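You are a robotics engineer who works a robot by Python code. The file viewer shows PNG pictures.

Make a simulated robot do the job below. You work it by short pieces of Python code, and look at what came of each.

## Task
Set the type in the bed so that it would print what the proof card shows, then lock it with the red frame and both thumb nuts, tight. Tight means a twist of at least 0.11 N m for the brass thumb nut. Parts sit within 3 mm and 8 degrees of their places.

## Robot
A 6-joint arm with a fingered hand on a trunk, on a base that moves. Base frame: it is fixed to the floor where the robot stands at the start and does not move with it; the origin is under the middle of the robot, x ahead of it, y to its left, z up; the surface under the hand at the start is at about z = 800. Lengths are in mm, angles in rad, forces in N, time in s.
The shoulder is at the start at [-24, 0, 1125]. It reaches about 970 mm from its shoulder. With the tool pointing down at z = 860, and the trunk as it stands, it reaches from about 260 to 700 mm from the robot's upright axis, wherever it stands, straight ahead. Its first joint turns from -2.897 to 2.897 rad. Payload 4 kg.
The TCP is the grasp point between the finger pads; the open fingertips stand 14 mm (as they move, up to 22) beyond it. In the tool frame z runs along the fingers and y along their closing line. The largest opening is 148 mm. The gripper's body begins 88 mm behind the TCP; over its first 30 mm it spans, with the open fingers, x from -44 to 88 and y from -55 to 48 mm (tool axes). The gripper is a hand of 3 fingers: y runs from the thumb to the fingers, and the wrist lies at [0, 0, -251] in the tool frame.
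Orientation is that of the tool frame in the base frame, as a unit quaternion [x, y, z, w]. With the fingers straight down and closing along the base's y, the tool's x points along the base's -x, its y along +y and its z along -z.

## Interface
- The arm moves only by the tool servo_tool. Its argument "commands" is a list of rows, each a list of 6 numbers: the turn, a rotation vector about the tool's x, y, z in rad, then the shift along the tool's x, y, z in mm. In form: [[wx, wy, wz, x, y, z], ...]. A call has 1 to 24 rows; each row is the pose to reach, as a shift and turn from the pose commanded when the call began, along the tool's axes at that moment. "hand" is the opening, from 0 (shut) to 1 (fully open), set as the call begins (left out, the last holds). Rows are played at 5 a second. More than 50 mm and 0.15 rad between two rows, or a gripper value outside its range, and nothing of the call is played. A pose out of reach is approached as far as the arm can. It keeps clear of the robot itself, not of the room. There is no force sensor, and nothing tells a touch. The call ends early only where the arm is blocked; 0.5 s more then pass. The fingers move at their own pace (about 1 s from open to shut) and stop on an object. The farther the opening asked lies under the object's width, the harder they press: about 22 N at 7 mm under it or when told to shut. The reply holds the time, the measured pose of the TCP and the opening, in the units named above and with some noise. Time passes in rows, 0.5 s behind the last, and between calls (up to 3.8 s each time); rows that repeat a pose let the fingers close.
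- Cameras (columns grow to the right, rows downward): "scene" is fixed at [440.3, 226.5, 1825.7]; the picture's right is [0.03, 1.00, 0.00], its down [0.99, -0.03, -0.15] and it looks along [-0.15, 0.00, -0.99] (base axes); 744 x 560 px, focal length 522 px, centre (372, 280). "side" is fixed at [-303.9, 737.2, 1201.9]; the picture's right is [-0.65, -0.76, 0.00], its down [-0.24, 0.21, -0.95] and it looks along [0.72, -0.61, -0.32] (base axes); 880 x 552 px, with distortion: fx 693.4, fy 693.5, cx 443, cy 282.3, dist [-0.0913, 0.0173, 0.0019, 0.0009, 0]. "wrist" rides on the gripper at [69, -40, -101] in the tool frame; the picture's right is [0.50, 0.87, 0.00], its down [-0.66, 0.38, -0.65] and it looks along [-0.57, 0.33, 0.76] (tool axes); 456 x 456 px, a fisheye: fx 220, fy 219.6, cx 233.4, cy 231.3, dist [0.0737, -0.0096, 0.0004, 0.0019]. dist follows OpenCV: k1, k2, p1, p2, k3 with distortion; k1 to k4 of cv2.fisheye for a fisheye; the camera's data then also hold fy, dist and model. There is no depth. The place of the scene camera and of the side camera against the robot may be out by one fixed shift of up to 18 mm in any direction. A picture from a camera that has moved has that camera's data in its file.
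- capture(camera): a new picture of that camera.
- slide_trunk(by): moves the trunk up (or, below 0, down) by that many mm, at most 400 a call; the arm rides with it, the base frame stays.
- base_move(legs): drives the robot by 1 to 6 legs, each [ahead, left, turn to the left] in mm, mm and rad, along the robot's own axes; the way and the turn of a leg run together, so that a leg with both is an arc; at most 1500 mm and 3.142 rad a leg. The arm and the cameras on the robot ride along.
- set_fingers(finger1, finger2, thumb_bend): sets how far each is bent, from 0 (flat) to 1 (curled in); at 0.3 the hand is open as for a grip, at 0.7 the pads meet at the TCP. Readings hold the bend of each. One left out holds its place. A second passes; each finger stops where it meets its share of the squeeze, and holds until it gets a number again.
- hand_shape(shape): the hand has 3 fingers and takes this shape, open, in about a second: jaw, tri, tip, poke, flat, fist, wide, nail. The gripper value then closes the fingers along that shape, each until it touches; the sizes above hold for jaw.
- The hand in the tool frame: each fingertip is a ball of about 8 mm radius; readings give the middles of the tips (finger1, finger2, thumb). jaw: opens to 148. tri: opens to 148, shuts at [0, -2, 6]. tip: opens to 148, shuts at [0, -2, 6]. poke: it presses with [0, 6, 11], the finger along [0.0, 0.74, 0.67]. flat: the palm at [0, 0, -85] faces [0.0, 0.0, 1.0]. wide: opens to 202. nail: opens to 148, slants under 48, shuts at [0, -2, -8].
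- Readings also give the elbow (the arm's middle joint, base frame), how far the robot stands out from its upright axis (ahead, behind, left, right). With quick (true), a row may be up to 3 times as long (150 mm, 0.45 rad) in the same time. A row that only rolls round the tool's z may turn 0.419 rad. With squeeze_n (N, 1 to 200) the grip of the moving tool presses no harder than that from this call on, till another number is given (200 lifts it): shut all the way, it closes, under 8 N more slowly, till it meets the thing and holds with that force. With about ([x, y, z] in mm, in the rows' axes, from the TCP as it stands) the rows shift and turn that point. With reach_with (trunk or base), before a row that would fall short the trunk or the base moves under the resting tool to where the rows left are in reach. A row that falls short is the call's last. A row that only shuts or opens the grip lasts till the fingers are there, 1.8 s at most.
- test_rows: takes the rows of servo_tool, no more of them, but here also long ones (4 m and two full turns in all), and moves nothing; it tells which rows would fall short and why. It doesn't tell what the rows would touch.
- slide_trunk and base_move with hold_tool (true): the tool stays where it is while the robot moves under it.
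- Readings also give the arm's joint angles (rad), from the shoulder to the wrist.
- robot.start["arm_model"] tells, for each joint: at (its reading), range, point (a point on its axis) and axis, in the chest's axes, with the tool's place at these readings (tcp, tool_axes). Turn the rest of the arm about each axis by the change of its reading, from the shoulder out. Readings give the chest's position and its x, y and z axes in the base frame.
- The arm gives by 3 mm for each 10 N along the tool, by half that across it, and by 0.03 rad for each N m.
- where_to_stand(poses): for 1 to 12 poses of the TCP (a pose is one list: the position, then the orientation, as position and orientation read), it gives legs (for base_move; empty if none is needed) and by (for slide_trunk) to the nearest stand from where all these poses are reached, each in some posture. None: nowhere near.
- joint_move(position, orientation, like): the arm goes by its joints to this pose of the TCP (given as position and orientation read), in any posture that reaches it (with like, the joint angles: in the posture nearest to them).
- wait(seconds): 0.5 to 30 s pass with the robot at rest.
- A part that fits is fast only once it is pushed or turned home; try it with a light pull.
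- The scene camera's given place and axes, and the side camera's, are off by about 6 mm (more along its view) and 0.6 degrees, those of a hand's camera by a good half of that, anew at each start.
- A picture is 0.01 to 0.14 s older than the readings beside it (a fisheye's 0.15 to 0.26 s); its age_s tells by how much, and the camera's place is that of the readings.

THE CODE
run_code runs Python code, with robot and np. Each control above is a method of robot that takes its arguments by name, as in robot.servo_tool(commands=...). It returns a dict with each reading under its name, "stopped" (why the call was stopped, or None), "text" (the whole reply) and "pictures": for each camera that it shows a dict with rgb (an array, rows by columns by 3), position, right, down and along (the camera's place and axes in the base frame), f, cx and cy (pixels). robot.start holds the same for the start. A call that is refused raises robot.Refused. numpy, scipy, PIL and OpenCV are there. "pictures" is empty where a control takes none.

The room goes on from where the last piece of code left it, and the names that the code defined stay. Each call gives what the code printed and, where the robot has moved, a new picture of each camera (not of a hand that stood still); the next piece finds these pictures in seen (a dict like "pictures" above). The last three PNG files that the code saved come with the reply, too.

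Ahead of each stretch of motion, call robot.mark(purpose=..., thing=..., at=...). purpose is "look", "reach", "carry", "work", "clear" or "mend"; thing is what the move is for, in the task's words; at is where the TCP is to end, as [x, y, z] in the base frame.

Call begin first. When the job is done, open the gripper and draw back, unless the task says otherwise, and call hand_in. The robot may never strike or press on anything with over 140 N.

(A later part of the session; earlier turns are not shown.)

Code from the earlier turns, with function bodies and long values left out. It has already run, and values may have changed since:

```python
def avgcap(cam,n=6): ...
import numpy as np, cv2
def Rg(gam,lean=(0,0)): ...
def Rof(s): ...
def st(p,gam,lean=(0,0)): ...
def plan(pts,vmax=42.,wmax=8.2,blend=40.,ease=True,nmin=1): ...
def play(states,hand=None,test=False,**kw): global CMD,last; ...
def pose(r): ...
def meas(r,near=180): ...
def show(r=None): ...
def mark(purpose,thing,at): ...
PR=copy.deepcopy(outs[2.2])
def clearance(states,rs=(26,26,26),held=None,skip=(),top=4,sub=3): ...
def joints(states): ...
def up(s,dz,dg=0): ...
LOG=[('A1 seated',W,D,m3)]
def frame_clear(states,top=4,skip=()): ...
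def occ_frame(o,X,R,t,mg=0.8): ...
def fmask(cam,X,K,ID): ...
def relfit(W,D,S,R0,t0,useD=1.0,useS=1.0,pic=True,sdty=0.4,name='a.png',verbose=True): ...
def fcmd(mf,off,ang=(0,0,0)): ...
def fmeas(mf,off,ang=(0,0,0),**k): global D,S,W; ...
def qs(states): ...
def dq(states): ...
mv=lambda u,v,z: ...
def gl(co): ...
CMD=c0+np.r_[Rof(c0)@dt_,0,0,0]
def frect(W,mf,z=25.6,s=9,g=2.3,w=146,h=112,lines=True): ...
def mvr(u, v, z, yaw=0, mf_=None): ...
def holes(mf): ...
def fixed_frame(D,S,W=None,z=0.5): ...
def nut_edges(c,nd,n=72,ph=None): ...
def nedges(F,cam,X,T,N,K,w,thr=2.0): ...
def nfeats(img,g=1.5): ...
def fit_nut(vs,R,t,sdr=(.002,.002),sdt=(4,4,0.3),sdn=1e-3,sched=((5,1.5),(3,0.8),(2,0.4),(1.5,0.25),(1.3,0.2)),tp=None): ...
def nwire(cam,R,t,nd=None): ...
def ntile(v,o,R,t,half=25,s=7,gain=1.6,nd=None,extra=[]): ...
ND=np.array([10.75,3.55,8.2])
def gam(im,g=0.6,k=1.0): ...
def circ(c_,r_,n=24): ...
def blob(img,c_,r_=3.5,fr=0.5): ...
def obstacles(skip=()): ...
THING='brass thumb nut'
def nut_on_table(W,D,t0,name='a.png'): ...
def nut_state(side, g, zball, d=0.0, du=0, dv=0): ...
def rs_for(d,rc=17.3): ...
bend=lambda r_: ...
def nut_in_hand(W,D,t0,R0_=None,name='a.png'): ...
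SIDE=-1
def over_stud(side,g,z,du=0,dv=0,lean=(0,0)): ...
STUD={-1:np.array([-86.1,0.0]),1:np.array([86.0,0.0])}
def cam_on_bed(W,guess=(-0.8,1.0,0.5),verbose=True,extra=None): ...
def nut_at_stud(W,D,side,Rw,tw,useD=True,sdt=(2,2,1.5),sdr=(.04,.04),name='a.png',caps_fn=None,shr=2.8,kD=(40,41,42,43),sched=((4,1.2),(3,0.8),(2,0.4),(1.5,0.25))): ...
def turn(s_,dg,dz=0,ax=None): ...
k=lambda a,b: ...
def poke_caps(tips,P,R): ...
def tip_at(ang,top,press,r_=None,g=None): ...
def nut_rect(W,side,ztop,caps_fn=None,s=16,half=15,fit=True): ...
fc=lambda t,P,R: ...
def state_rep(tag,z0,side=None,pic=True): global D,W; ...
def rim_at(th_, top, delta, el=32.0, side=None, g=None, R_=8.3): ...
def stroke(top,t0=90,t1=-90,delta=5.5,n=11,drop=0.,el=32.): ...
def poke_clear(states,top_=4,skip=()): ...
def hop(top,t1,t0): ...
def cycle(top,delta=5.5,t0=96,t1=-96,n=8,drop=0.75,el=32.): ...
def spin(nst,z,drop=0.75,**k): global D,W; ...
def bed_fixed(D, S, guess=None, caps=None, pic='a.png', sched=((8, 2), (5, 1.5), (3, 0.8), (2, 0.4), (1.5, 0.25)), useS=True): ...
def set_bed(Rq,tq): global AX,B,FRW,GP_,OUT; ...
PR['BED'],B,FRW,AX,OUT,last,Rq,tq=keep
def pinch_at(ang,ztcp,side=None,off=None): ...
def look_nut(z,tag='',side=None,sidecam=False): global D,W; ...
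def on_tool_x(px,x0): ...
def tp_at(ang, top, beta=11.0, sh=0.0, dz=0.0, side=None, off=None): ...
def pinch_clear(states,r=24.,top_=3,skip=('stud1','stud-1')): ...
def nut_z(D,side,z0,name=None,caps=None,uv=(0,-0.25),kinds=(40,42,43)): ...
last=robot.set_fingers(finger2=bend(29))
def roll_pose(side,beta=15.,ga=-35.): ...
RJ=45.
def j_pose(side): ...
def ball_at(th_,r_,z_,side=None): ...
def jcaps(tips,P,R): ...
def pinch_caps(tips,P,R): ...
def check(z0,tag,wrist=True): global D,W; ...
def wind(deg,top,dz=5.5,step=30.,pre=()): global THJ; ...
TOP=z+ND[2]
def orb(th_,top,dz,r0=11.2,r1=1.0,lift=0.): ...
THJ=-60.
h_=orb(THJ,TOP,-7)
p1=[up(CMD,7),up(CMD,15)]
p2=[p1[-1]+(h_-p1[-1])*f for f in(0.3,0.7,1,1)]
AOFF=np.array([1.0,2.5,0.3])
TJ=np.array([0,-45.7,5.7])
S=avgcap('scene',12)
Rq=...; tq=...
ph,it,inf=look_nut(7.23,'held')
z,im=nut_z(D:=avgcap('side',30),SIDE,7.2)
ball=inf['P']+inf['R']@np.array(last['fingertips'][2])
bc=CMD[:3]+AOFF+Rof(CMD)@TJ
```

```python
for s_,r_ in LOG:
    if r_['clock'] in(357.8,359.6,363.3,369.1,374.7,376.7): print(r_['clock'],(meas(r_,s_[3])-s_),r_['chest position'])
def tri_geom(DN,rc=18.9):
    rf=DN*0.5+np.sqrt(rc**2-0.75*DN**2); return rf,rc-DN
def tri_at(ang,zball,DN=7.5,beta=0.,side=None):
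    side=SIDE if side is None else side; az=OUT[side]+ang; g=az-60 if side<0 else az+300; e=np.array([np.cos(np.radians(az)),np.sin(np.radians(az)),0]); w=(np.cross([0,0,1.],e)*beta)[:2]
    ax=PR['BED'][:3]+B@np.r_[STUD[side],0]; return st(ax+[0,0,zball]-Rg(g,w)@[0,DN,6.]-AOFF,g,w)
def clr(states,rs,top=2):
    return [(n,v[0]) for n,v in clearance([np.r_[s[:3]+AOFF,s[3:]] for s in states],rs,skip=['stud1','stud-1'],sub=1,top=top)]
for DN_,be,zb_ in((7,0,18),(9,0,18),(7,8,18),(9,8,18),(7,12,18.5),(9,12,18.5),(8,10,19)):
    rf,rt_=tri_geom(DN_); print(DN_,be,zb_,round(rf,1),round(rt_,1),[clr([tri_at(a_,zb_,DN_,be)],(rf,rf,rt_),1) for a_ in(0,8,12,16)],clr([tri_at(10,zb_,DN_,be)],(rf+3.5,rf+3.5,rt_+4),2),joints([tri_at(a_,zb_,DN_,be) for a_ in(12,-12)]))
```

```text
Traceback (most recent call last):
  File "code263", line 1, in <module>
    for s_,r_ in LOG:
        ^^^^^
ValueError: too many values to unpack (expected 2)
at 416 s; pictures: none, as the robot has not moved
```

```python
for x_ in LOG[-30:]:
    if len(x_)==2 and x_[1]['clock'] in(357.8,359.6,363.3,369.1,374.7,376.7): print(x_[1]['clock'],(meas(x_[1],x_[0][3])-x_[0]),x_[1]['chest position'])
def tri_geom(DN,rc=18.9):
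    rf=DN*0.5+np.sqrt(rc**2-0.75*DN**2); return rf,rc-DN
def tri_at(ang,zball,DN=7.5,beta=0.,side=None):
    side=SIDE if side is None else side; az=OUT[side]+ang; g=az-60 if side<0 else az+300; e=np.array([np.cos(np.radians(az)),np.sin(np.radians(az)),0]); w=(np.cross([0,0,1.],e)*beta)[:2]
    ax=PR['BED'][:3]+B@np.r_[STUD[side],0]; return st(ax+[0,0,zball]-Rg(g,w)@[0,DN,6.]-AOFF,g,w)
def clr(states,rs,top=2):
    return [(n,v[0]) for n,v in clearance([np.r_[s[:3]+AOFF,s[3:]] for s in states],rs,skip=['stud1','stud-1'],sub=1,top=top)]
for DN_,be,zb_ in((7,0,18),(9,0,18),(7,8,18),(9,8,18),(7,12,18.5),(9,12,18.5),(8,10,19)):
    rf,rt_=tri_geom(DN_); print(DN_,be,zb_,round(rf,1),round(rt_,1),[clr([tri_at(a_,zb_,DN_,be)],(rf,rf,rt_),1) for a_ in(0,8,12,16)],clr([tri_at(10,zb_,DN_,be)],(rf+3.5,rf+3.5,rt_+4),2),joints([tri_at(a_,zb_,DN_,be) for a_ in(12,-12)]))
```

```text
357.8 [-2.91 -1.35  3.39 -0.21 -0.21 -0.14] [-67.0, 177.1, 1130.8]
359.6 [-1.87 -1.34 -0.74 -0.21 -0.1  -0.13] [-67.2, 177.7, 1129.0]
363.3 [-0.64 -0.21  0.83 -0.32  0.03 -0.23] [-67.1, 177.8, 1129.0]
369.1 [ 0.48  0.59  0.09 -0.32  0.17 -0.44] [-65.8, 177.4, 1129.7]
374.7 [-1.66  2.07  0.64 -0.09  0.24 -0.09] [-65.8, 177.5, 1128.7]
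376.7 [-0.32 -0.55  0.54 -0.36  0.27 -0.43] [-65.5, 176.7, 1129.7]
7 0 18 21.4 11.9 [[('(2, 5)', 1.1)], [('(2, 5)', -2.1)], [('(2, 5)', -3.3)], [('(2, 5)', -3.6)]] [('(2, 5)', -3.8), ('bed', 5.6)] j4 2.38..2.39 j5 0.09..0.10 j6 0.20..0.21 j7 0.89..1.31 err 0.0
9 0 18 21.7 9.9 [[('(2, 5)', 2.8)], [('(2, 5)', -0.8)], [('(2, 5)', -2.2)], [('(2, 5)', -3.2)]] [('(2, 5)', -2.3), ('bed', 5.6)] j4 2.38..2.39 j5 0.09..0.09 j6 0.20..0.21 j7 0.89..1.32 err 0.0
7 8 18 21.4 11.9 [[('(2, 5)', 3.6)], [('(2, 5)', 0.2)], [('(2, 5)', -1.2)], [('(2, 5)', -2.1)]] [('(2, 5)', -1.5), ('bed', 5.4)] j4 2.39..2.45 j5 -0.93..-0.64 j6 0.14..0.23 j7 1.99..2.13 err 0.0
9 8 18 21.7 9.9 [[('bed', 4.0)], [('(2, 5)', 1.5)], [('(2, 5)', -0.0)], [('(2, 5)', -1.3)]] [('(2, 5)', -0.2), ('bed', 5.4)] j4 2.39..2.45 j5 -0.94..-0.64 j6 0.14..0.23 j7 2.01..2.14 err 0.0
7 12 18.5 21.4 11.9 [[('bed', 3.1)], [('(2, 5)', 1.4)], [('(2, 5)', 0.0)], [('(2, 5)', -1.0)]] [('(2, 5)', -0.2), ('bed', 4.4)] j4 2.40..2.47 j5 -1.39..-0.88 j6 0.19..0.28 j7 2.42..2.50 err 0.0
9 12 18.5 21.7 9.9 [[('bed', 3.1)], [('(2, 5)', 2.8)], [('(2, 5)', 1.2)], [('(2, 5)', -0.2)]] [('(2, 5)', 1.1), ('bed', 4.4)] j4 2.40..2.47 j5 -1.40..-0.88 j6 0.19..0.28 j7 2.43..2.51 err 0.0
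8 10 19 21.6 10.9 [[('bed', 4.2)], [('(2, 5)', 1.8)], [('(2, 5)', 0.4)], [('(2, 5)', -0.8)]] [('(2, 5)', 0.2), ('bed', 5.5)] j4 2.40..2.46 j5 -1.19..-0.77 j6 0.16..0.25 j7 2.28..2.29 err 0.0
at 416 s; pictures: none, as the robot has not moved
```

```python
EF=np.array([[0.866,0.5,0],[-0.866,0.5,0],[0,-1,0.]]); RP=21.7
def op_at(ang,zball,third,beta=13.,side=None,sh=0.):
    # pinch of two fingers, the third (0 finger1, 1 finger2, 2 thumb) held wide over the types
    side=SIDE if side is None else side; az=OUT[side]+ang; g=az+{0:-120,1:0,2:120}[third]
    g=g+360 if g<-90 else g
    e=np.array([np.cos(np.radians(az)),np.sin(np.radians(az)),0]); w=(np.cross([0,0,1.],e)*beta)[:2]; ax=PR['BED'][:3]+B@np.r_[STUD[side],0]
    return st(ax+[0,0,zball]-Rg(g,w)@(-EF[third]*RP/2+[0,0,6.])-AOFF+np.cross([0,0,1.],e)*sh,g,w)
for third in(0,1):
    rs=[RP]*3; rs[third]=82; ro=[27.]*3; ro[third]=82
    for a_ in(35,25,10,0,-20,-35):
        s_=op_at(a_,17.5,third); print(third,a_,round(s_[3]),clr([s_],rs,3),clr([s_],ro,1),joints([CMD+(s_-CMD)*f for f in np.linspace(0.1,1,10)]))
print(clr([op_at(0,17.5,1)],(RP,82,RP),8))
```

```text
0 35 18 [('(2, 5)', 1.2), ('(1, 5)', 3.1), ('(0, 3)', 4.4)] [('(2, 5)', 1.0)] j4 2.38..2.50 j5 -2.07..-0.88 j6 0.14..0.36 j7 2.53..3.75 err 0.0
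0 25 8 [('(0, 3)', 4.4), ('bed', 5.1), ('(0, 2)', 5.9)] [('(0, 3)', 4.4)] j4 2.38..2.48 j5 -1.73..-0.87 j6 0.16..0.36 j7 2.55..3.61 err 0.0
0 10 -7 [('bed', 5.1), ('(1, 2)', 5.3), ('(1, 3)', 6.3)] [('bed', 4.5)] j4 2.38..2.45 j5 -1.33..-0.87 j6 0.20..0.37 j7 2.57..3.48 err 0.0
0 0 -17 [('(1, 2)', 4.4), ('bed', 5.1), ('(1, 3)', 6.1)] [('(1, 2)', 4.4)] j4 2.37..2.42 j5 -1.12..-0.86 j6 0.24..0.37 j7 2.58..3.45 err 0.0
0 -20 -37 [('(2, 3)', 4.5), ('(2, 2)', 4.8), ('bed', 5.1)] [('bed', 4.5)] j4 2.37..2.37 j5 -0.84..-0.80 j6 0.31..0.38 j7 2.60..3.48 err 0.0
0 -35 -52 [('(0, 5)', 1.2), ('(1, 5)', 2.8), ('(2, 3)', 4.5)] [('(0, 5)', 1.0)] j4 2.34..2.36 j5 -0.82..-0.62 j6 0.37..0.39 j7 2.60..3.55 err 0.0
1 35 138 [('(2, 5)', 1.2), ('(1, 5)', 3.1), ('(0, 3)', 4.4)] [('(2, 5)', 1.0)] j4 2.38..2.50 j5 -2.07..-0.88 j6 0.14..0.36 j7 1.56..2.33 err 0.0
1 25 128 [('(0, 3)', 4.4), ('bed', 5.1), ('(0, 2)', 5.9)] [('(0, 3)', 4.4)] j4 2.38..2.48 j5 -1.73..-0.87 j6 0.16..0.36 j7 1.51..2.34 err 0.0
1 10 113 [('bed', 5.1), ('(1, 2)', 5.3), ('(1, 3)', 6.3)] [('bed', 4.5)] j4 2.38..2.45 j5 -1.33..-0.87 j6 0.20..0.37 j7 1.39..2.36 err 0.0
1 0 103 [('(1, 2)', 4.4), ('bed', 5.1), ('(1, 3)', 6.1)] [('(1, 2)', 4.4)] j4 2.37..2.42 j5 -1.12..-0.86 j6 0.24..0.37 j7 1.36..2.37 err 0.0
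1 -20 83 [('(2, 3)', 4.5), ('(2, 2)', 4.8), ('bed', 5.1)] [('bed', 4.5)] j4 2.37..2.37 j5 -0.84..-0.80 j6 0.31..0.38 j7 1.39..2.39 err 0.0
1 -35 68 [('(0, 5)', 1.2), ('(1, 5)', 2.8), ('(2, 3)', 4.5)] [('(0, 5)', 1.0)] j4 2.34..2.36 j5 -0.82..-0.62 j6 0.37..0.39 j7 1.46..2.40 err 0.0
[('(1, 2)', 4.4), ('bed', 5.1), ('(1, 3)', 6.1), ('(1, 5)', 14.1), ('(2, 5)', 15.0), ('(0, 5)', 15.4), ('(1, 1)', 15.9), ('(2, 2)', 23.6)]
at 416 s; pictures: none, as the robot has not moved
```

```python
c0=CMD.copy(); p0=[mv(-2.5,-3,2),mv(-3.5,-4,7),mv(-3.5,-4,15)]
ZB=7.15+ND[2]+1.5; h_=op_at(20,ZB+20,1,17.)
p1=list(plan([p0[-1],up(p0[-1]+(h_-p0[-1])*0.4,5),h_],vmax=20,blend=30)); rows=p0+p1+[h_]
print(len(rows),clr(rows[2:],(45,)*3,3),joints(rows),clr([op_at(a_,ZB,1,17.) for a_ in(20,0,-30)],(RP,62,RP),4))
mark('reach',THING,op_at(20,ZB,1,17.)); play(rows,squeeze_n=12); show()
last=robot.set_fingers(finger1=bend(27),finger2=bend(62),thumb_bend=bend(27)); show()
z=check(7.15,'hoverP')
```

```text
18 [('(2, 5)', 11.6), ('(0, 5)', 13.5), ('(0, 4)', 17.9)] j4 2.38..2.51 j5 -1.59..-0.79 j6 0.24..0.41 j7 1.50..2.51 err 0.0 [('(0, 5)', 4.2), ('(1, 5)', 4.4), ('(2, 4)', 5.1), ('(1, 3)', 5.1)]
t 419.6 cmd [301.34 114.42 867.4  123.48 -14.18  -9.38] meas-cmd [-2.94 -1.02 -0.3  -0.12  0.14  0.02] gap 73.4 tips [[39.5, 22.1, 5.6], [-39.0, 22.1, 5.6], [-0.6, -45.4, 6.2]] q [0.009, 0.335, 0.0, 2.513, -1.606, 0.241, 1.52] chest [-66.3, 176.5, 1130.1]
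t 420.6 cmd [301.34 114.42 867.4  123.48 -14.18  -9.38] meas-cmd [-2.84 -0.92 -0.3  -0.37  0.03 -0.04] gap 36.3 tips [[27.4, 14.9, 5.8], [-55.3, 32.4, 6.1], [0.0, -28.9, 5.7]] q [0.009, 0.335, 0.0, 2.513, -1.606, 0.241, 1.52] chest [-66.3, 176.6, 1130.1]
cam on bed (72, 0.15) (764, 0.24) sd [0.33 0.25 0.16] vis-cmd [-1.63  1.11  1.52 -0.35  0.33 -0.07]
vertex phase 29.5 deg (n 230, score 0.22 vs worst 0.83) off [0.33 0.46 0.01]
nut in tool [18.23 -7.07 36.83] err [27.37 -1.79] | tips r [24.2 71.1 28.5] az [ -56. -163. -259.] z [21.5 44.3 21.8]
frame moved [ 8.37  0.19 -0.01] turned -0.54 sd [0.3  0.13] [{300: (24, -0.09, 0.19), 301: (17, 0.01, 0.03), 310: (98, -0.0, 0.04), 311: (36, -0.01, 0.1)}]
nut bottom z 7.03 top 16.23 sd 0.12 {40: (36, 0.01, 0.16), 42: (28, 0.29, 0.29), 43: (36, 0.06, 0.31)}
at 421 s; pictures: scene, wrist, side, a.png, b.png
```

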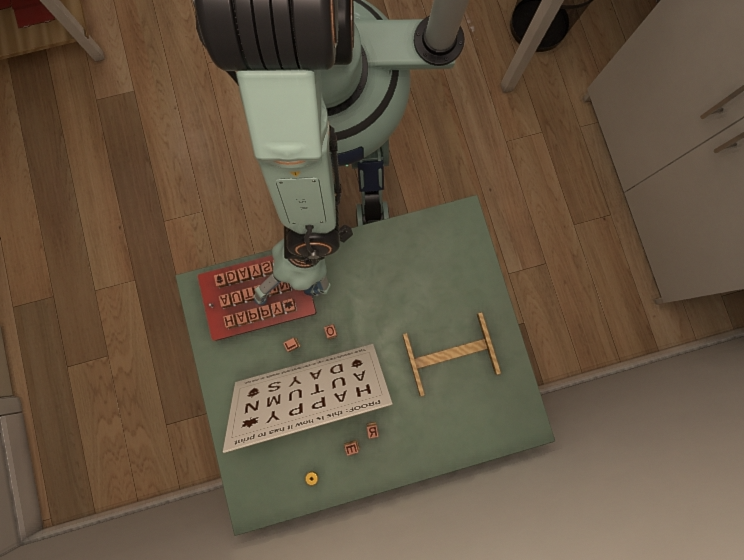

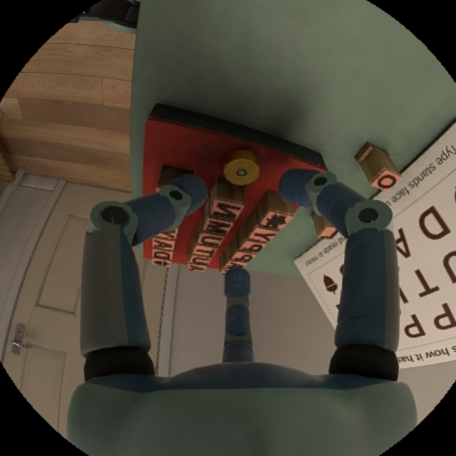

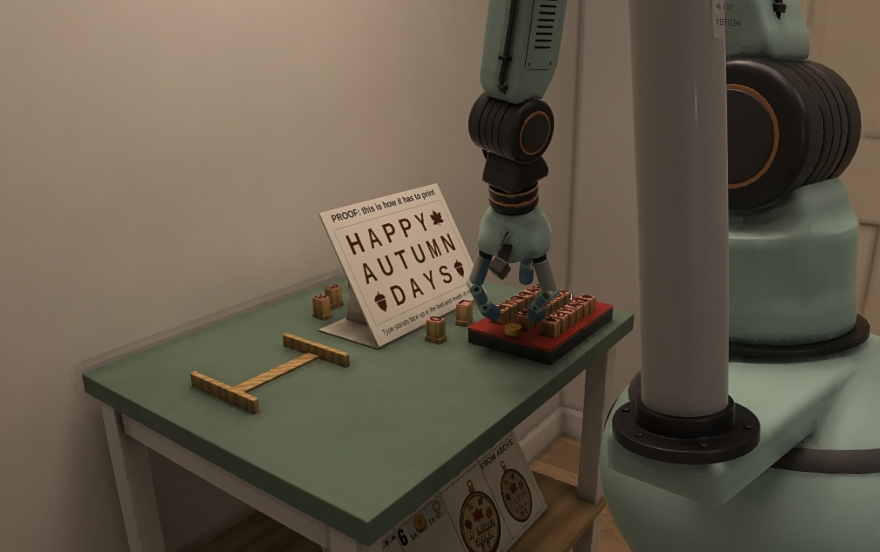

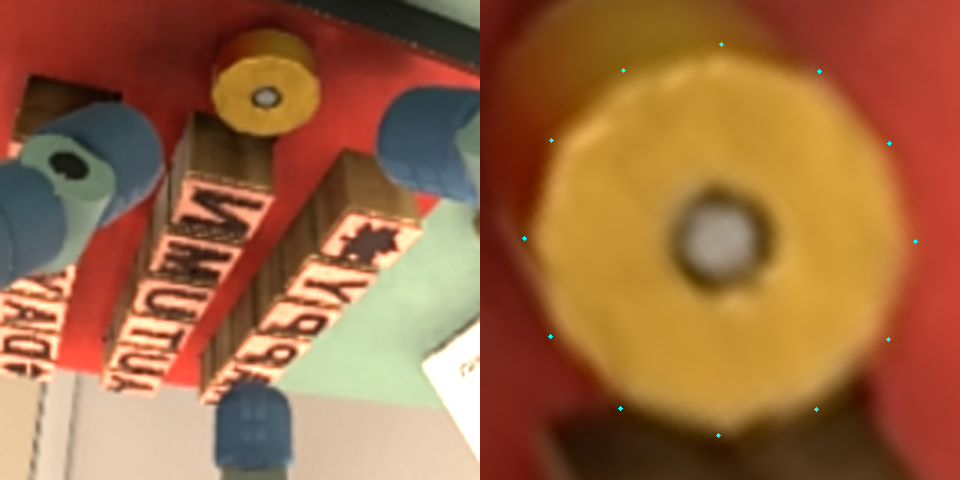

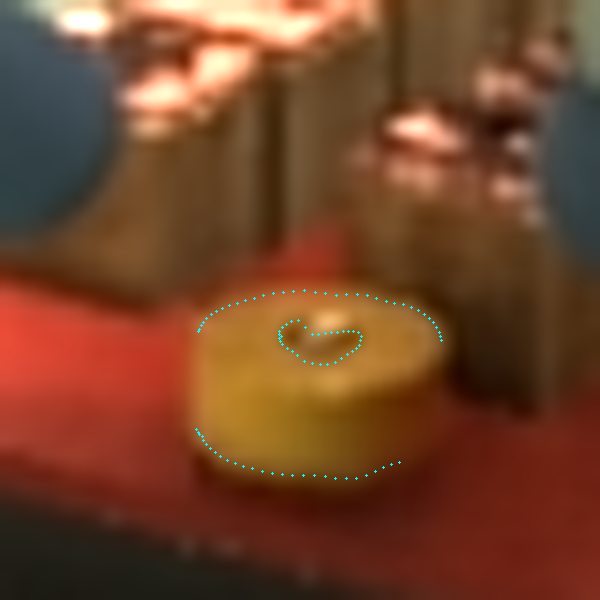

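```python
AOFF=np.array([-0.5,1.5,0.8]); ZB=7.05+ND[2]+1.5
rows=[op_at(20,ZB+d_,1,17.) for d_ in(15,9,4,1,0,0)]; play(rows); show(); ph,it,inf=look_nut(7.05,'downP')
```

```text
t 422.1 cmd [302.84 115.42 846.8  123.48 -14.18  -9.38] meas-cmd [-1.54 -1.22  0.8  -0.2   0.12  0.02] gap 34.1 tips [[24.6, 14.5, 5.7], [-55.3, 32.4, 6.1], [0.0, -28.9, 5.7]] q [0.003, 0.41, 0.0, 2.501, -1.845, 0.251, 1.772] chest [-66.3, 176.6, 1130.1]
cam on bed (41, 0.2) (644, 0.23) sd [0.3  0.21 0.2 ] vis-cmd [-0.22  1.48  1.13 -0.44  0.3   0.04]
vertex phase 0.0 deg (n 223, score 0.35 vs worst 0.96) off [0.41 0.67 0.02]
nut in tool [11.8  -6.69 16.73] err [20.94 -1.41] | tips r [25.  71.3 25.5] az [ -62. -160. -259.] z [ 1.3 23.3  1. ]
at 422 s; pictures: scene, wrist, side, a.png
```

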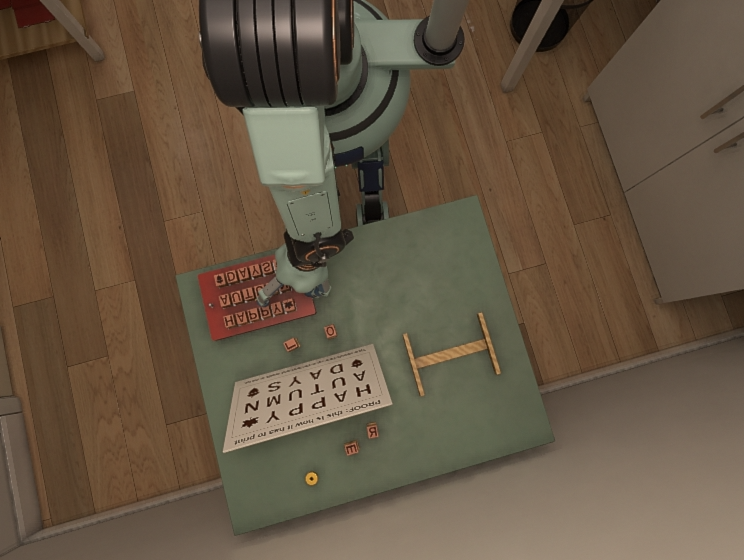

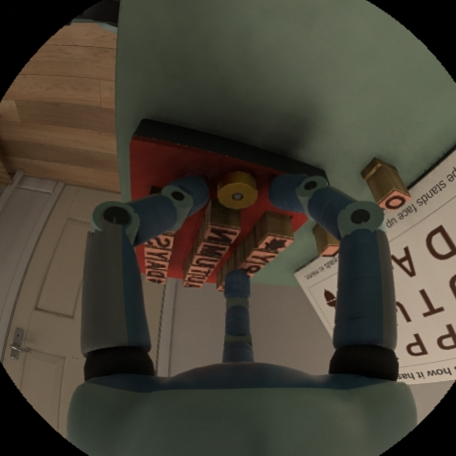

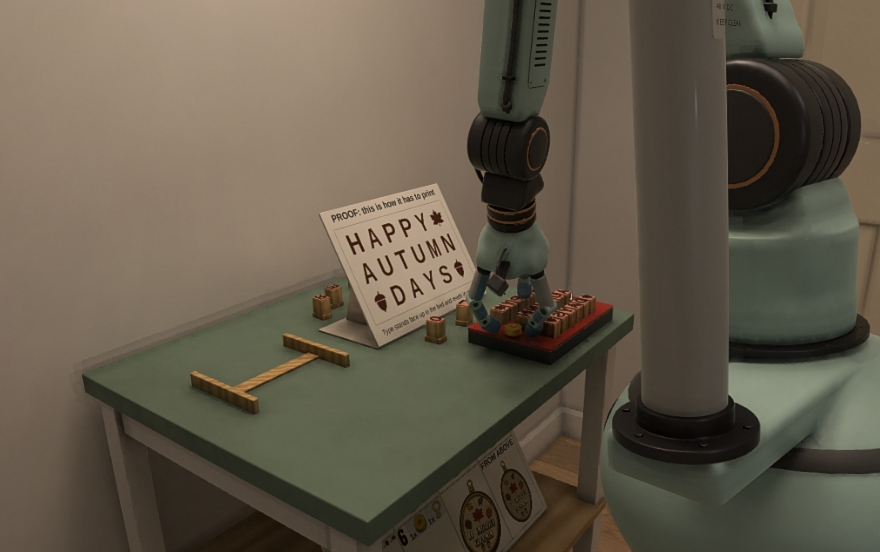

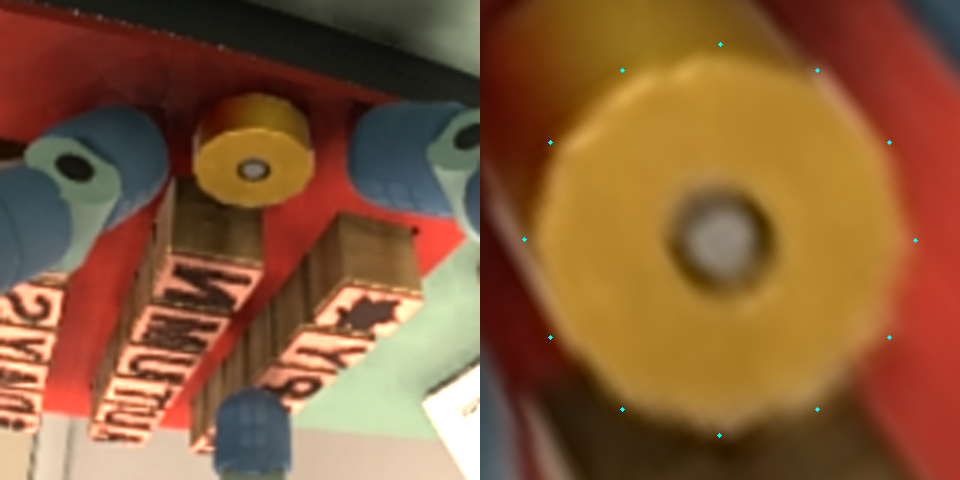

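```python
mark('work',THING,op_at(6,ZB-1.5,1,17.))
last=robot.set_fingers(finger1=bend(17),thumb_bend=bend(17)); show(); ph,it,inf=look_nut(7.05,'closedP')
rows=[op_at(a_,ZB-1.5,1,17.) for a_ in(18,14,10,6,6)]; play(rows); show(); ph,it,inf=look_nut(7.05,'twP1')
```

```text
t 423.4 cmd [302.84 115.42 846.8  123.48 -14.18  -9.38] meas-cmd [-2.04 -1.32  0.7  -0.2   0.12  0.02] gap 18.8 tips [[18.1, 11.7, 7.1], [-55.3, 32.4, 6.1], [0.1, -16.6, 6.2]] q [0.005, 0.41, 0.0, 2.501, -1.843, 0.251, 1.768] chest [-66.6, 176.6, 1130.1]
cam on bed (46, 0.12) (541, 0.23) sd [0.33 0.21 0.18] vis-cmd [-1.61  1.39  1.04 -0.39  0.31  0.12]
vertex phase 0.5 deg (n 163, score 0.28 vs worst 0.81) off [0.3  0.64 0.01]
nut in tool [11.93 -5.3  16.83] err [21.06 -0.03] | tips r [17.8 70.8 15.8] az [ -71. -161. -245.] z [ 1.1 23.2  2.2]
t 424.6 cmd [300.96 114.48 845.3  109.48 -16.03  -5.67] meas-cmd [ 1.24 -2.48  3.9   0.1  -0.11 -0.29] gap 11.2 tips [[12.9, 8.5, 5.3], [-55.3, 32.4, 6.1], [0.5, -15.1, 4.9]] q [-0.019, 0.415, 0.0, 2.457, -1.447, 0.288, 1.625] chest [-66.1, 176.0, 1130.2]
cam on bed (70, 0.22) (740, 0.26) sd [0.25 0.2  0.18] vis-cmd [ 0.09  0.26  3.92  0.66 -0.14 -0.25]
vertex phase 28.5 deg (n 121, score 0.24 vs worst 0.80) off [0.28 0.66 0.  ]
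nut in tool [13.7  -7.23 17.42] err [22.84 -1.95] | tips r [14.  72.7 13.9] az [-102. -173. -249.] z [ 4.9 25.2  5. ]
at 425 s; pictures: scene, wrist, side, a.png
```

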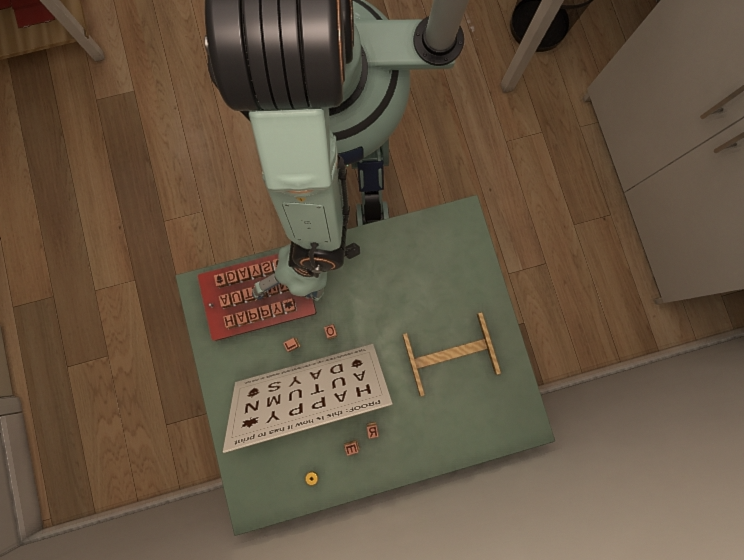

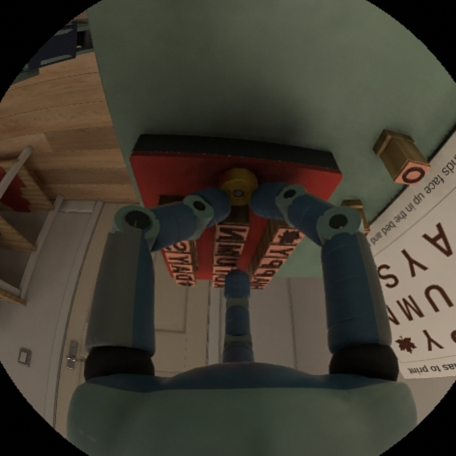

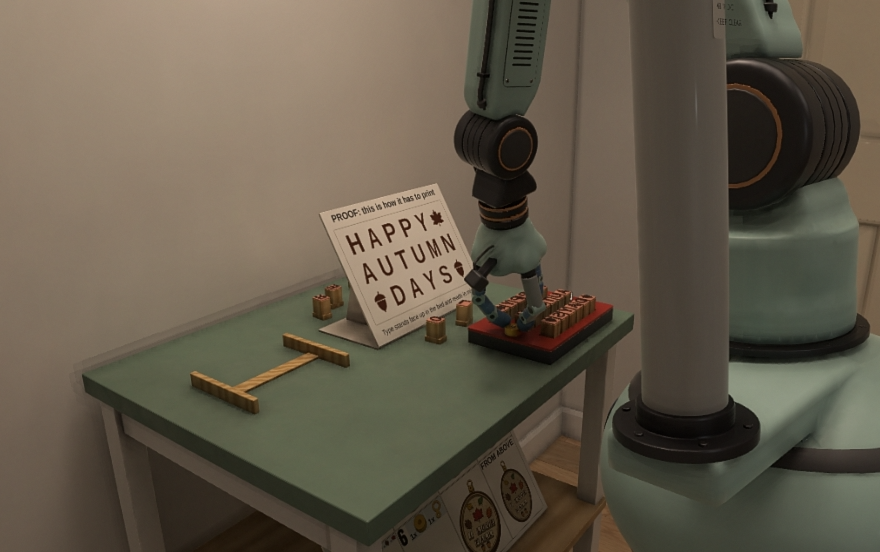

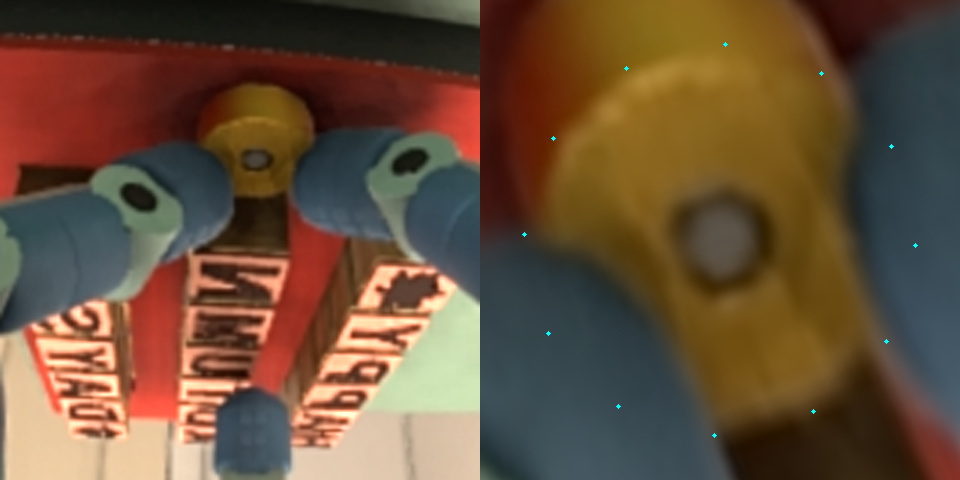

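```python
last=robot.set_fingers(finger1=bend(26),thumb_bend=bend(26)); show()
RP=19.5; AOFF=np.array([-0.3,1.2,0.8]); ZB=14.3
rows=[op_at(6,ZB+2,1,17.),op_at(6,ZB+0.5,1,17.),op_at(6,ZB,1,17.),op_at(6,ZB,1,17.)]
RP=21.7; s1=op_at(6,ZB,1,17.); RP=19.5; print('shift',(rows[-1]-s1)[:3]@B)
RP=21.7
def op_at(ang,zball,third,beta=17.,side=None,sh=0.,out=0.):
    side=SIDE if side is None else side; az=OUT[side]+ang; g=az+{0:-120,1:0,2:120}[third]
    g=g+360 if g<-90 else g
    e=np.array([np.cos(np.radians(az)),np.sin(np.radians(az)),0]); w=(np.cross([0,0,1.],e)*beta)[:2]; ax=PR['BED'][:3]+B@np.r_[STUD[side],0]
    return st(ax+[0,0,zball]-Rg(g,w)@(-EF[third]*RP/2+[0,0,6.])-AOFF+np.cross([0,0,1.],e)*sh+e*out,g,w)
rows=[op_at(6,ZB+d_,1,out=2.5) for d_ in(1.5,0.3,0,0)]; print(clr(rows,(27,62,27),3),clr([op_at(-20,ZB,1,out=2.5)],(20,62,20),3))
mark('reach',THING,rows[-1]); play(rows,squeeze_n=16); show(); ph,it,inf=look_nut(7.05,'downP2')
```

```text
t 426.4 cmd [300.96 114.48 845.3  109.48 -16.03  -5.67] meas-cmd [-1.16  0.42  1.1  -0.23  0.3  -0.04] gap 30.4 tips [[23.5, 12.5, 5.4], [-55.3, 32.4, 6.1], [0.6, -25.9, 6.4]] q [-0.017, 0.421, 0.0, 2.459, -1.464, 0.279, 1.648] chest [-66.3, 176.6, 1130.1]
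shift [-1.05 -0.11 -0.32]
[('bed', 1.1), ('(1, 3)', 1.6), ('(1, 4)', 3.1)] [('bed', 2.1), ('(2, 4)', 3.6), ('(2, 3)', 3.7)]
t 427.3 cmd [299.93 117.14 843.35 109.48 -16.03  -5.67] meas-cmd [-1.03 -1.94  0.85 -0.23  0.3  -0.04] gap 30.9 tips [[23.5, 12.5, 5.4], [-55.3, 32.4, 6.1], [0.6, -25.9, 6.4]] q [-0.023, 0.426, 0.0, 2.461, -1.485, 0.281, 1.676] chest [-66.3, 176.6, 1130.1]
cam on bed (86, 0.17) (765, 0.22) sd [0.24 0.19 0.21] vis-cmd [-0.59  1.07  2.12 -0.25  0.25 -0.22]
vertex phase 0.0 deg (n 237, score 0.28 vs worst 0.87) off [0.44 0.5  0.02]
nut in tool [ 9.39 -4.69 15.08] err [18.53  0.59] | tips r [22.8 68.8 23.4] az [ -68. -175. -277.] z [-0.9 21.  -1.9]
at 427 s; pictures: scene, wrist, side, a.png
```

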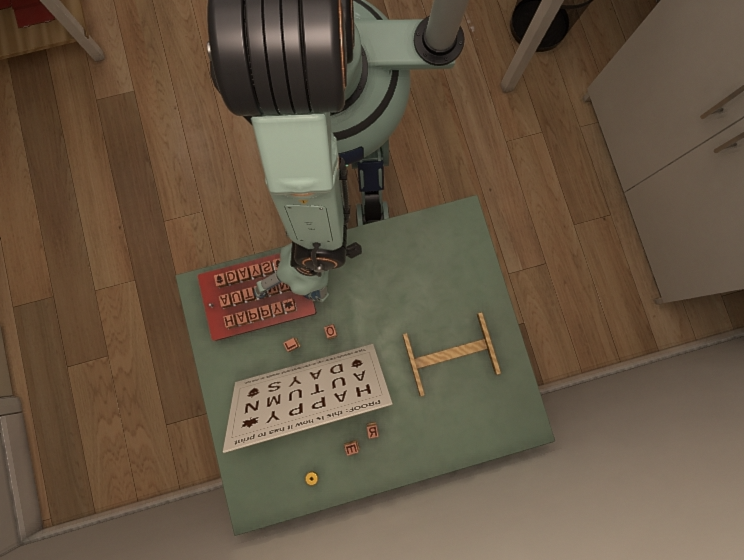

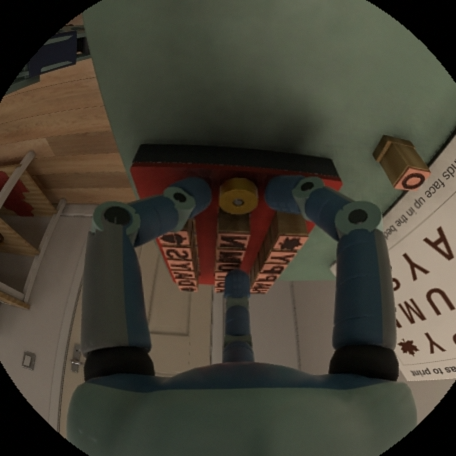

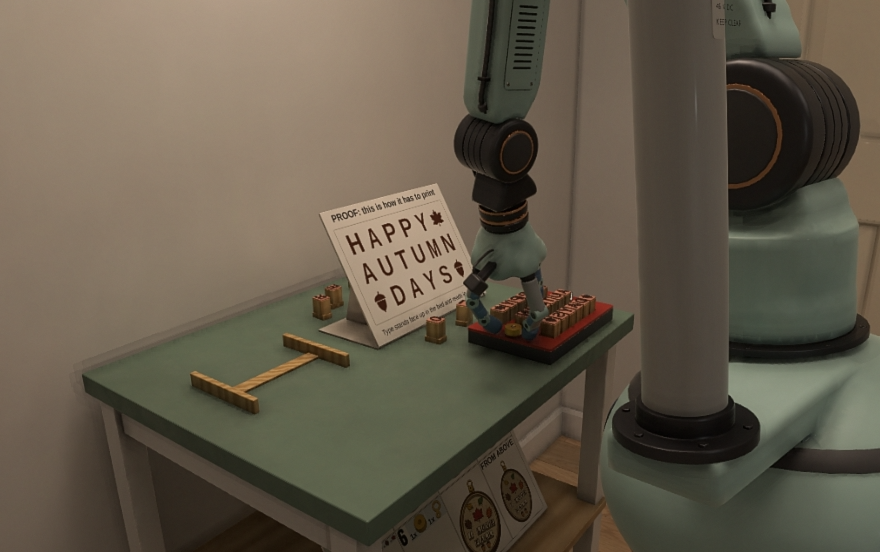

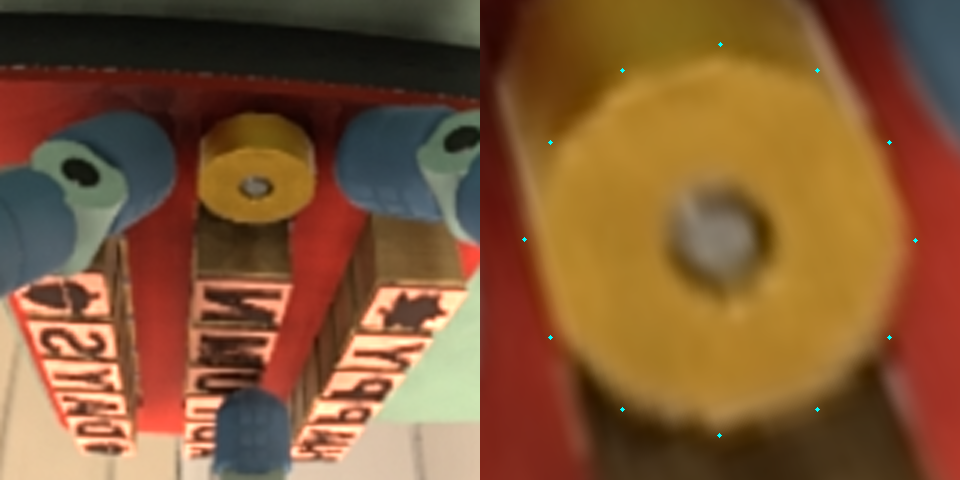

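```python
mark('work',THING,op_at(-6,ZB-1,1,out=2.5))
last=robot.set_fingers(finger1=bend(17),thumb_bend=bend(17)); show(); ph,it,inf=look_nut(7.05,'closedP2')
rows=[op_at(a_,ZB-1,1,out=2.5) for a_ in(5,2.5,0,-3,-6,-6)]; play(rows); show(); z=check(7.05,'twP2')
```

```text
t 428.6 cmd [299.93 117.14 843.35 109.48 -16.03  -5.67] meas-cmd [-1.33 -1.44  0.65 -0.23  0.3  -0.04] gap 18.1 tips [[15.9, 11.4, 6.3], [-55.3, 32.4, 6.1], [0.2, -17.5, 5.9]] q [-0.024, 0.428, 0.0, 2.461, -1.485, 0.279, 1.677] chest [-66.4, 176.8, 1130.1]
cam on bed (77, 0.12) (799, 0.24) sd [0.22 0.19 0.19] vis-cmd [-1.29  1.33  1.76 -0.2   0.3  -0.17]
vertex phase 29.5 deg (n 159, score 0.25 vs worst 0.87) off [0.33 0.47 0.01]
nut in tool [ 9.28 -3.95 14.86] err [18.41  1.33] | tips r [16.6 68.4 16.4] az [ -82. -175. -270.] z [-0.4 20.6 -0.4]
t 429.9 cmd [298.68 116.84 842.35  97.48 -16.86  -2.21] meas-cmd [-0.08 -0.94  0.65  0.19  0.06 -0.19] gap 11.7 tips [[15.2, 7.5, 6.0], [-55.3, 32.4, 6.1], [0.4, -13.6, 3.6]] q [-0.035, 0.443, 0.0, 2.421, -1.223, 0.318, 1.625] chest [-66.3, 176.6, 1130.1]
cam on bed (29, 0.54) (759, 0.25) sd [0.31 0.23 0.25] vis-cmd [-0.03  0.12  0.45  1.56 -0.07 -0.69]
vertex phase 29.0 deg (n 113, score 0.15 vs worst 0.85) off [ 0.75  1.14 -0.  ]
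nut in tool [ 9.84 -4.28 12.22] err [18.97  1.  ] | tips r [12.9 69.6 12.9] az [ -92. -185. -271.] z [-2.8 18.7  0. ]
frame moved [ 8.34  0.18 -0.01] turned -0.57 sd [0.33 0.13] [{300: (17, -0.09, 0.15), 301: (18, 0.01, 0.06), 310: (98, -0.01, 0.03), 311: (29, -0.05, 0.14)}]
nut bottom z 7.02 top 16.22 sd 0.19 {40: (4, -0.06, 0.06), 42: (20, 0.2, 0.2), 43: (18, -0.19, 0.5)}
at 430 s; pictures: scene, wrist, side, a.png, b.png
```

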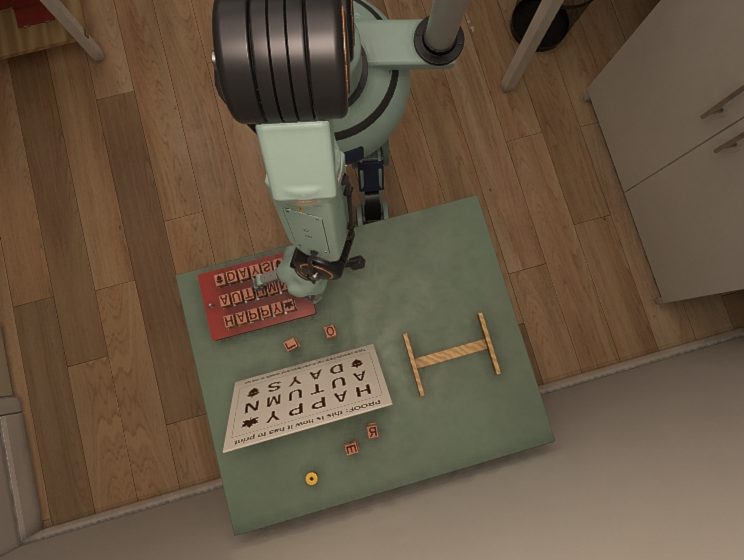

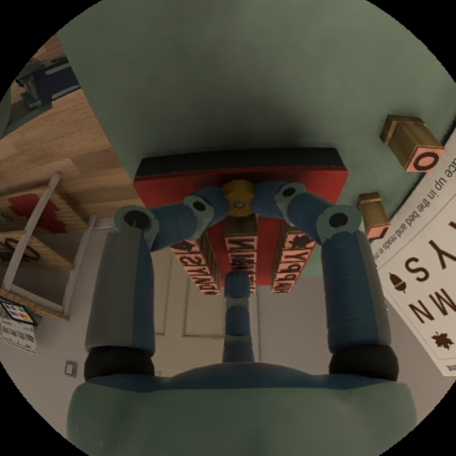

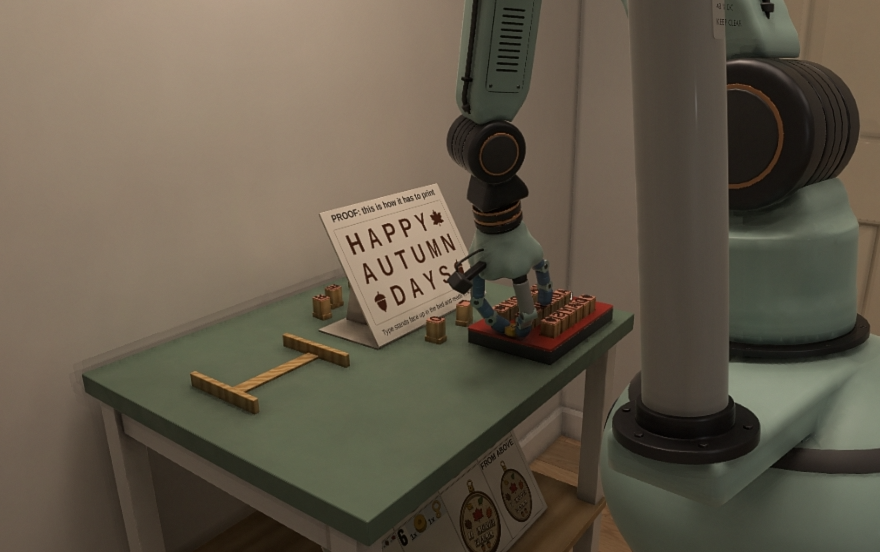

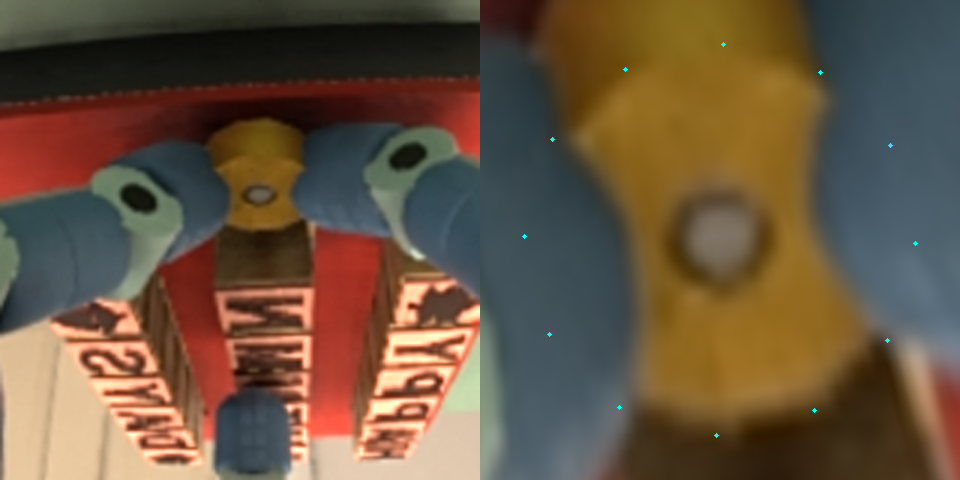

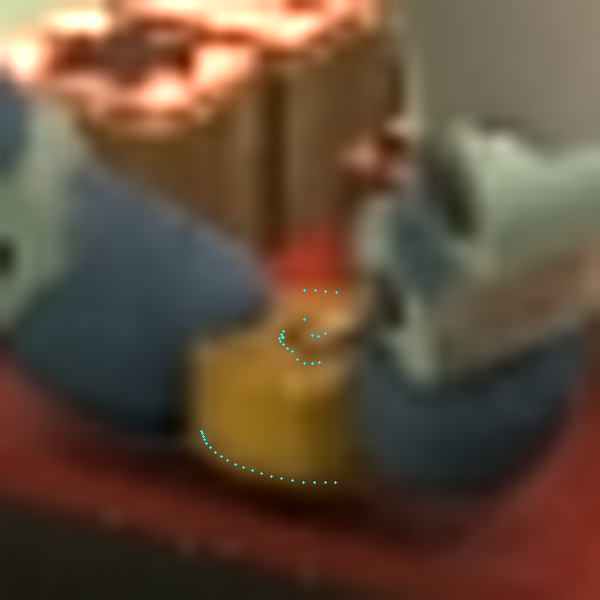

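```python
rows=[op_at(a_,ZB-1,1,out=2.5) for a_ in(-9,-13,-17,-20,-20)]; mark('work',THING,rows[-1]); play(rows); show(); z=check(7.05,'twP3')
```

```text
t 431.4 cmd [297.19 116.83 842.35  83.48 -16.89   1.93] meas-cmd [-1.59 -1.53  1.25 -0.3   0.08  0.07] gap 17.2 tips [[14.6, 10.5, 5.8], [-55.3, 32.4, 6.1], [0.7, -17.9, 7.4]] q [-0.033, 0.457, 0.0, 2.365, -0.927, 0.374, 1.574] chest [-66.3, 176.7, 1130.1]
cam on bed (44, 0.33) (535, 0.27) sd [0.33 0.22 0.22] vis-cmd [-2.25 -1.15  0.73 -0.24 -0.46  0.17]
vertex phase 0.5 deg (n 113, score 0.16 vs worst 0.88) off [ 0.51  0.19 -0.  ]
nut in tool [11.76 -4.48 11.92] err [20.9  0.8] | tips r [14.7 71.3 17.2] az [-122. -202.   74.] z [-1.9 19.3 -4. ]
frame moved [ 8.36  0.22 -0.01] turned -0.56 sd [0.33 0.13] [{300: (23, -0.17, 0.22), 301: (17, -0.07, 0.07), 310: (98, -0.02, 0.04), 311: (29, -0.03, 0.1)}]
nut bottom z 6.91 top 16.11 sd 0.21 {40: (8, 0.4, 0.4), 42: (19, 0.32, 0.32), 43: (13, -0.12, 0.17)}
at 431 s; pictures: scene, wrist, side, a.png, b.png
```

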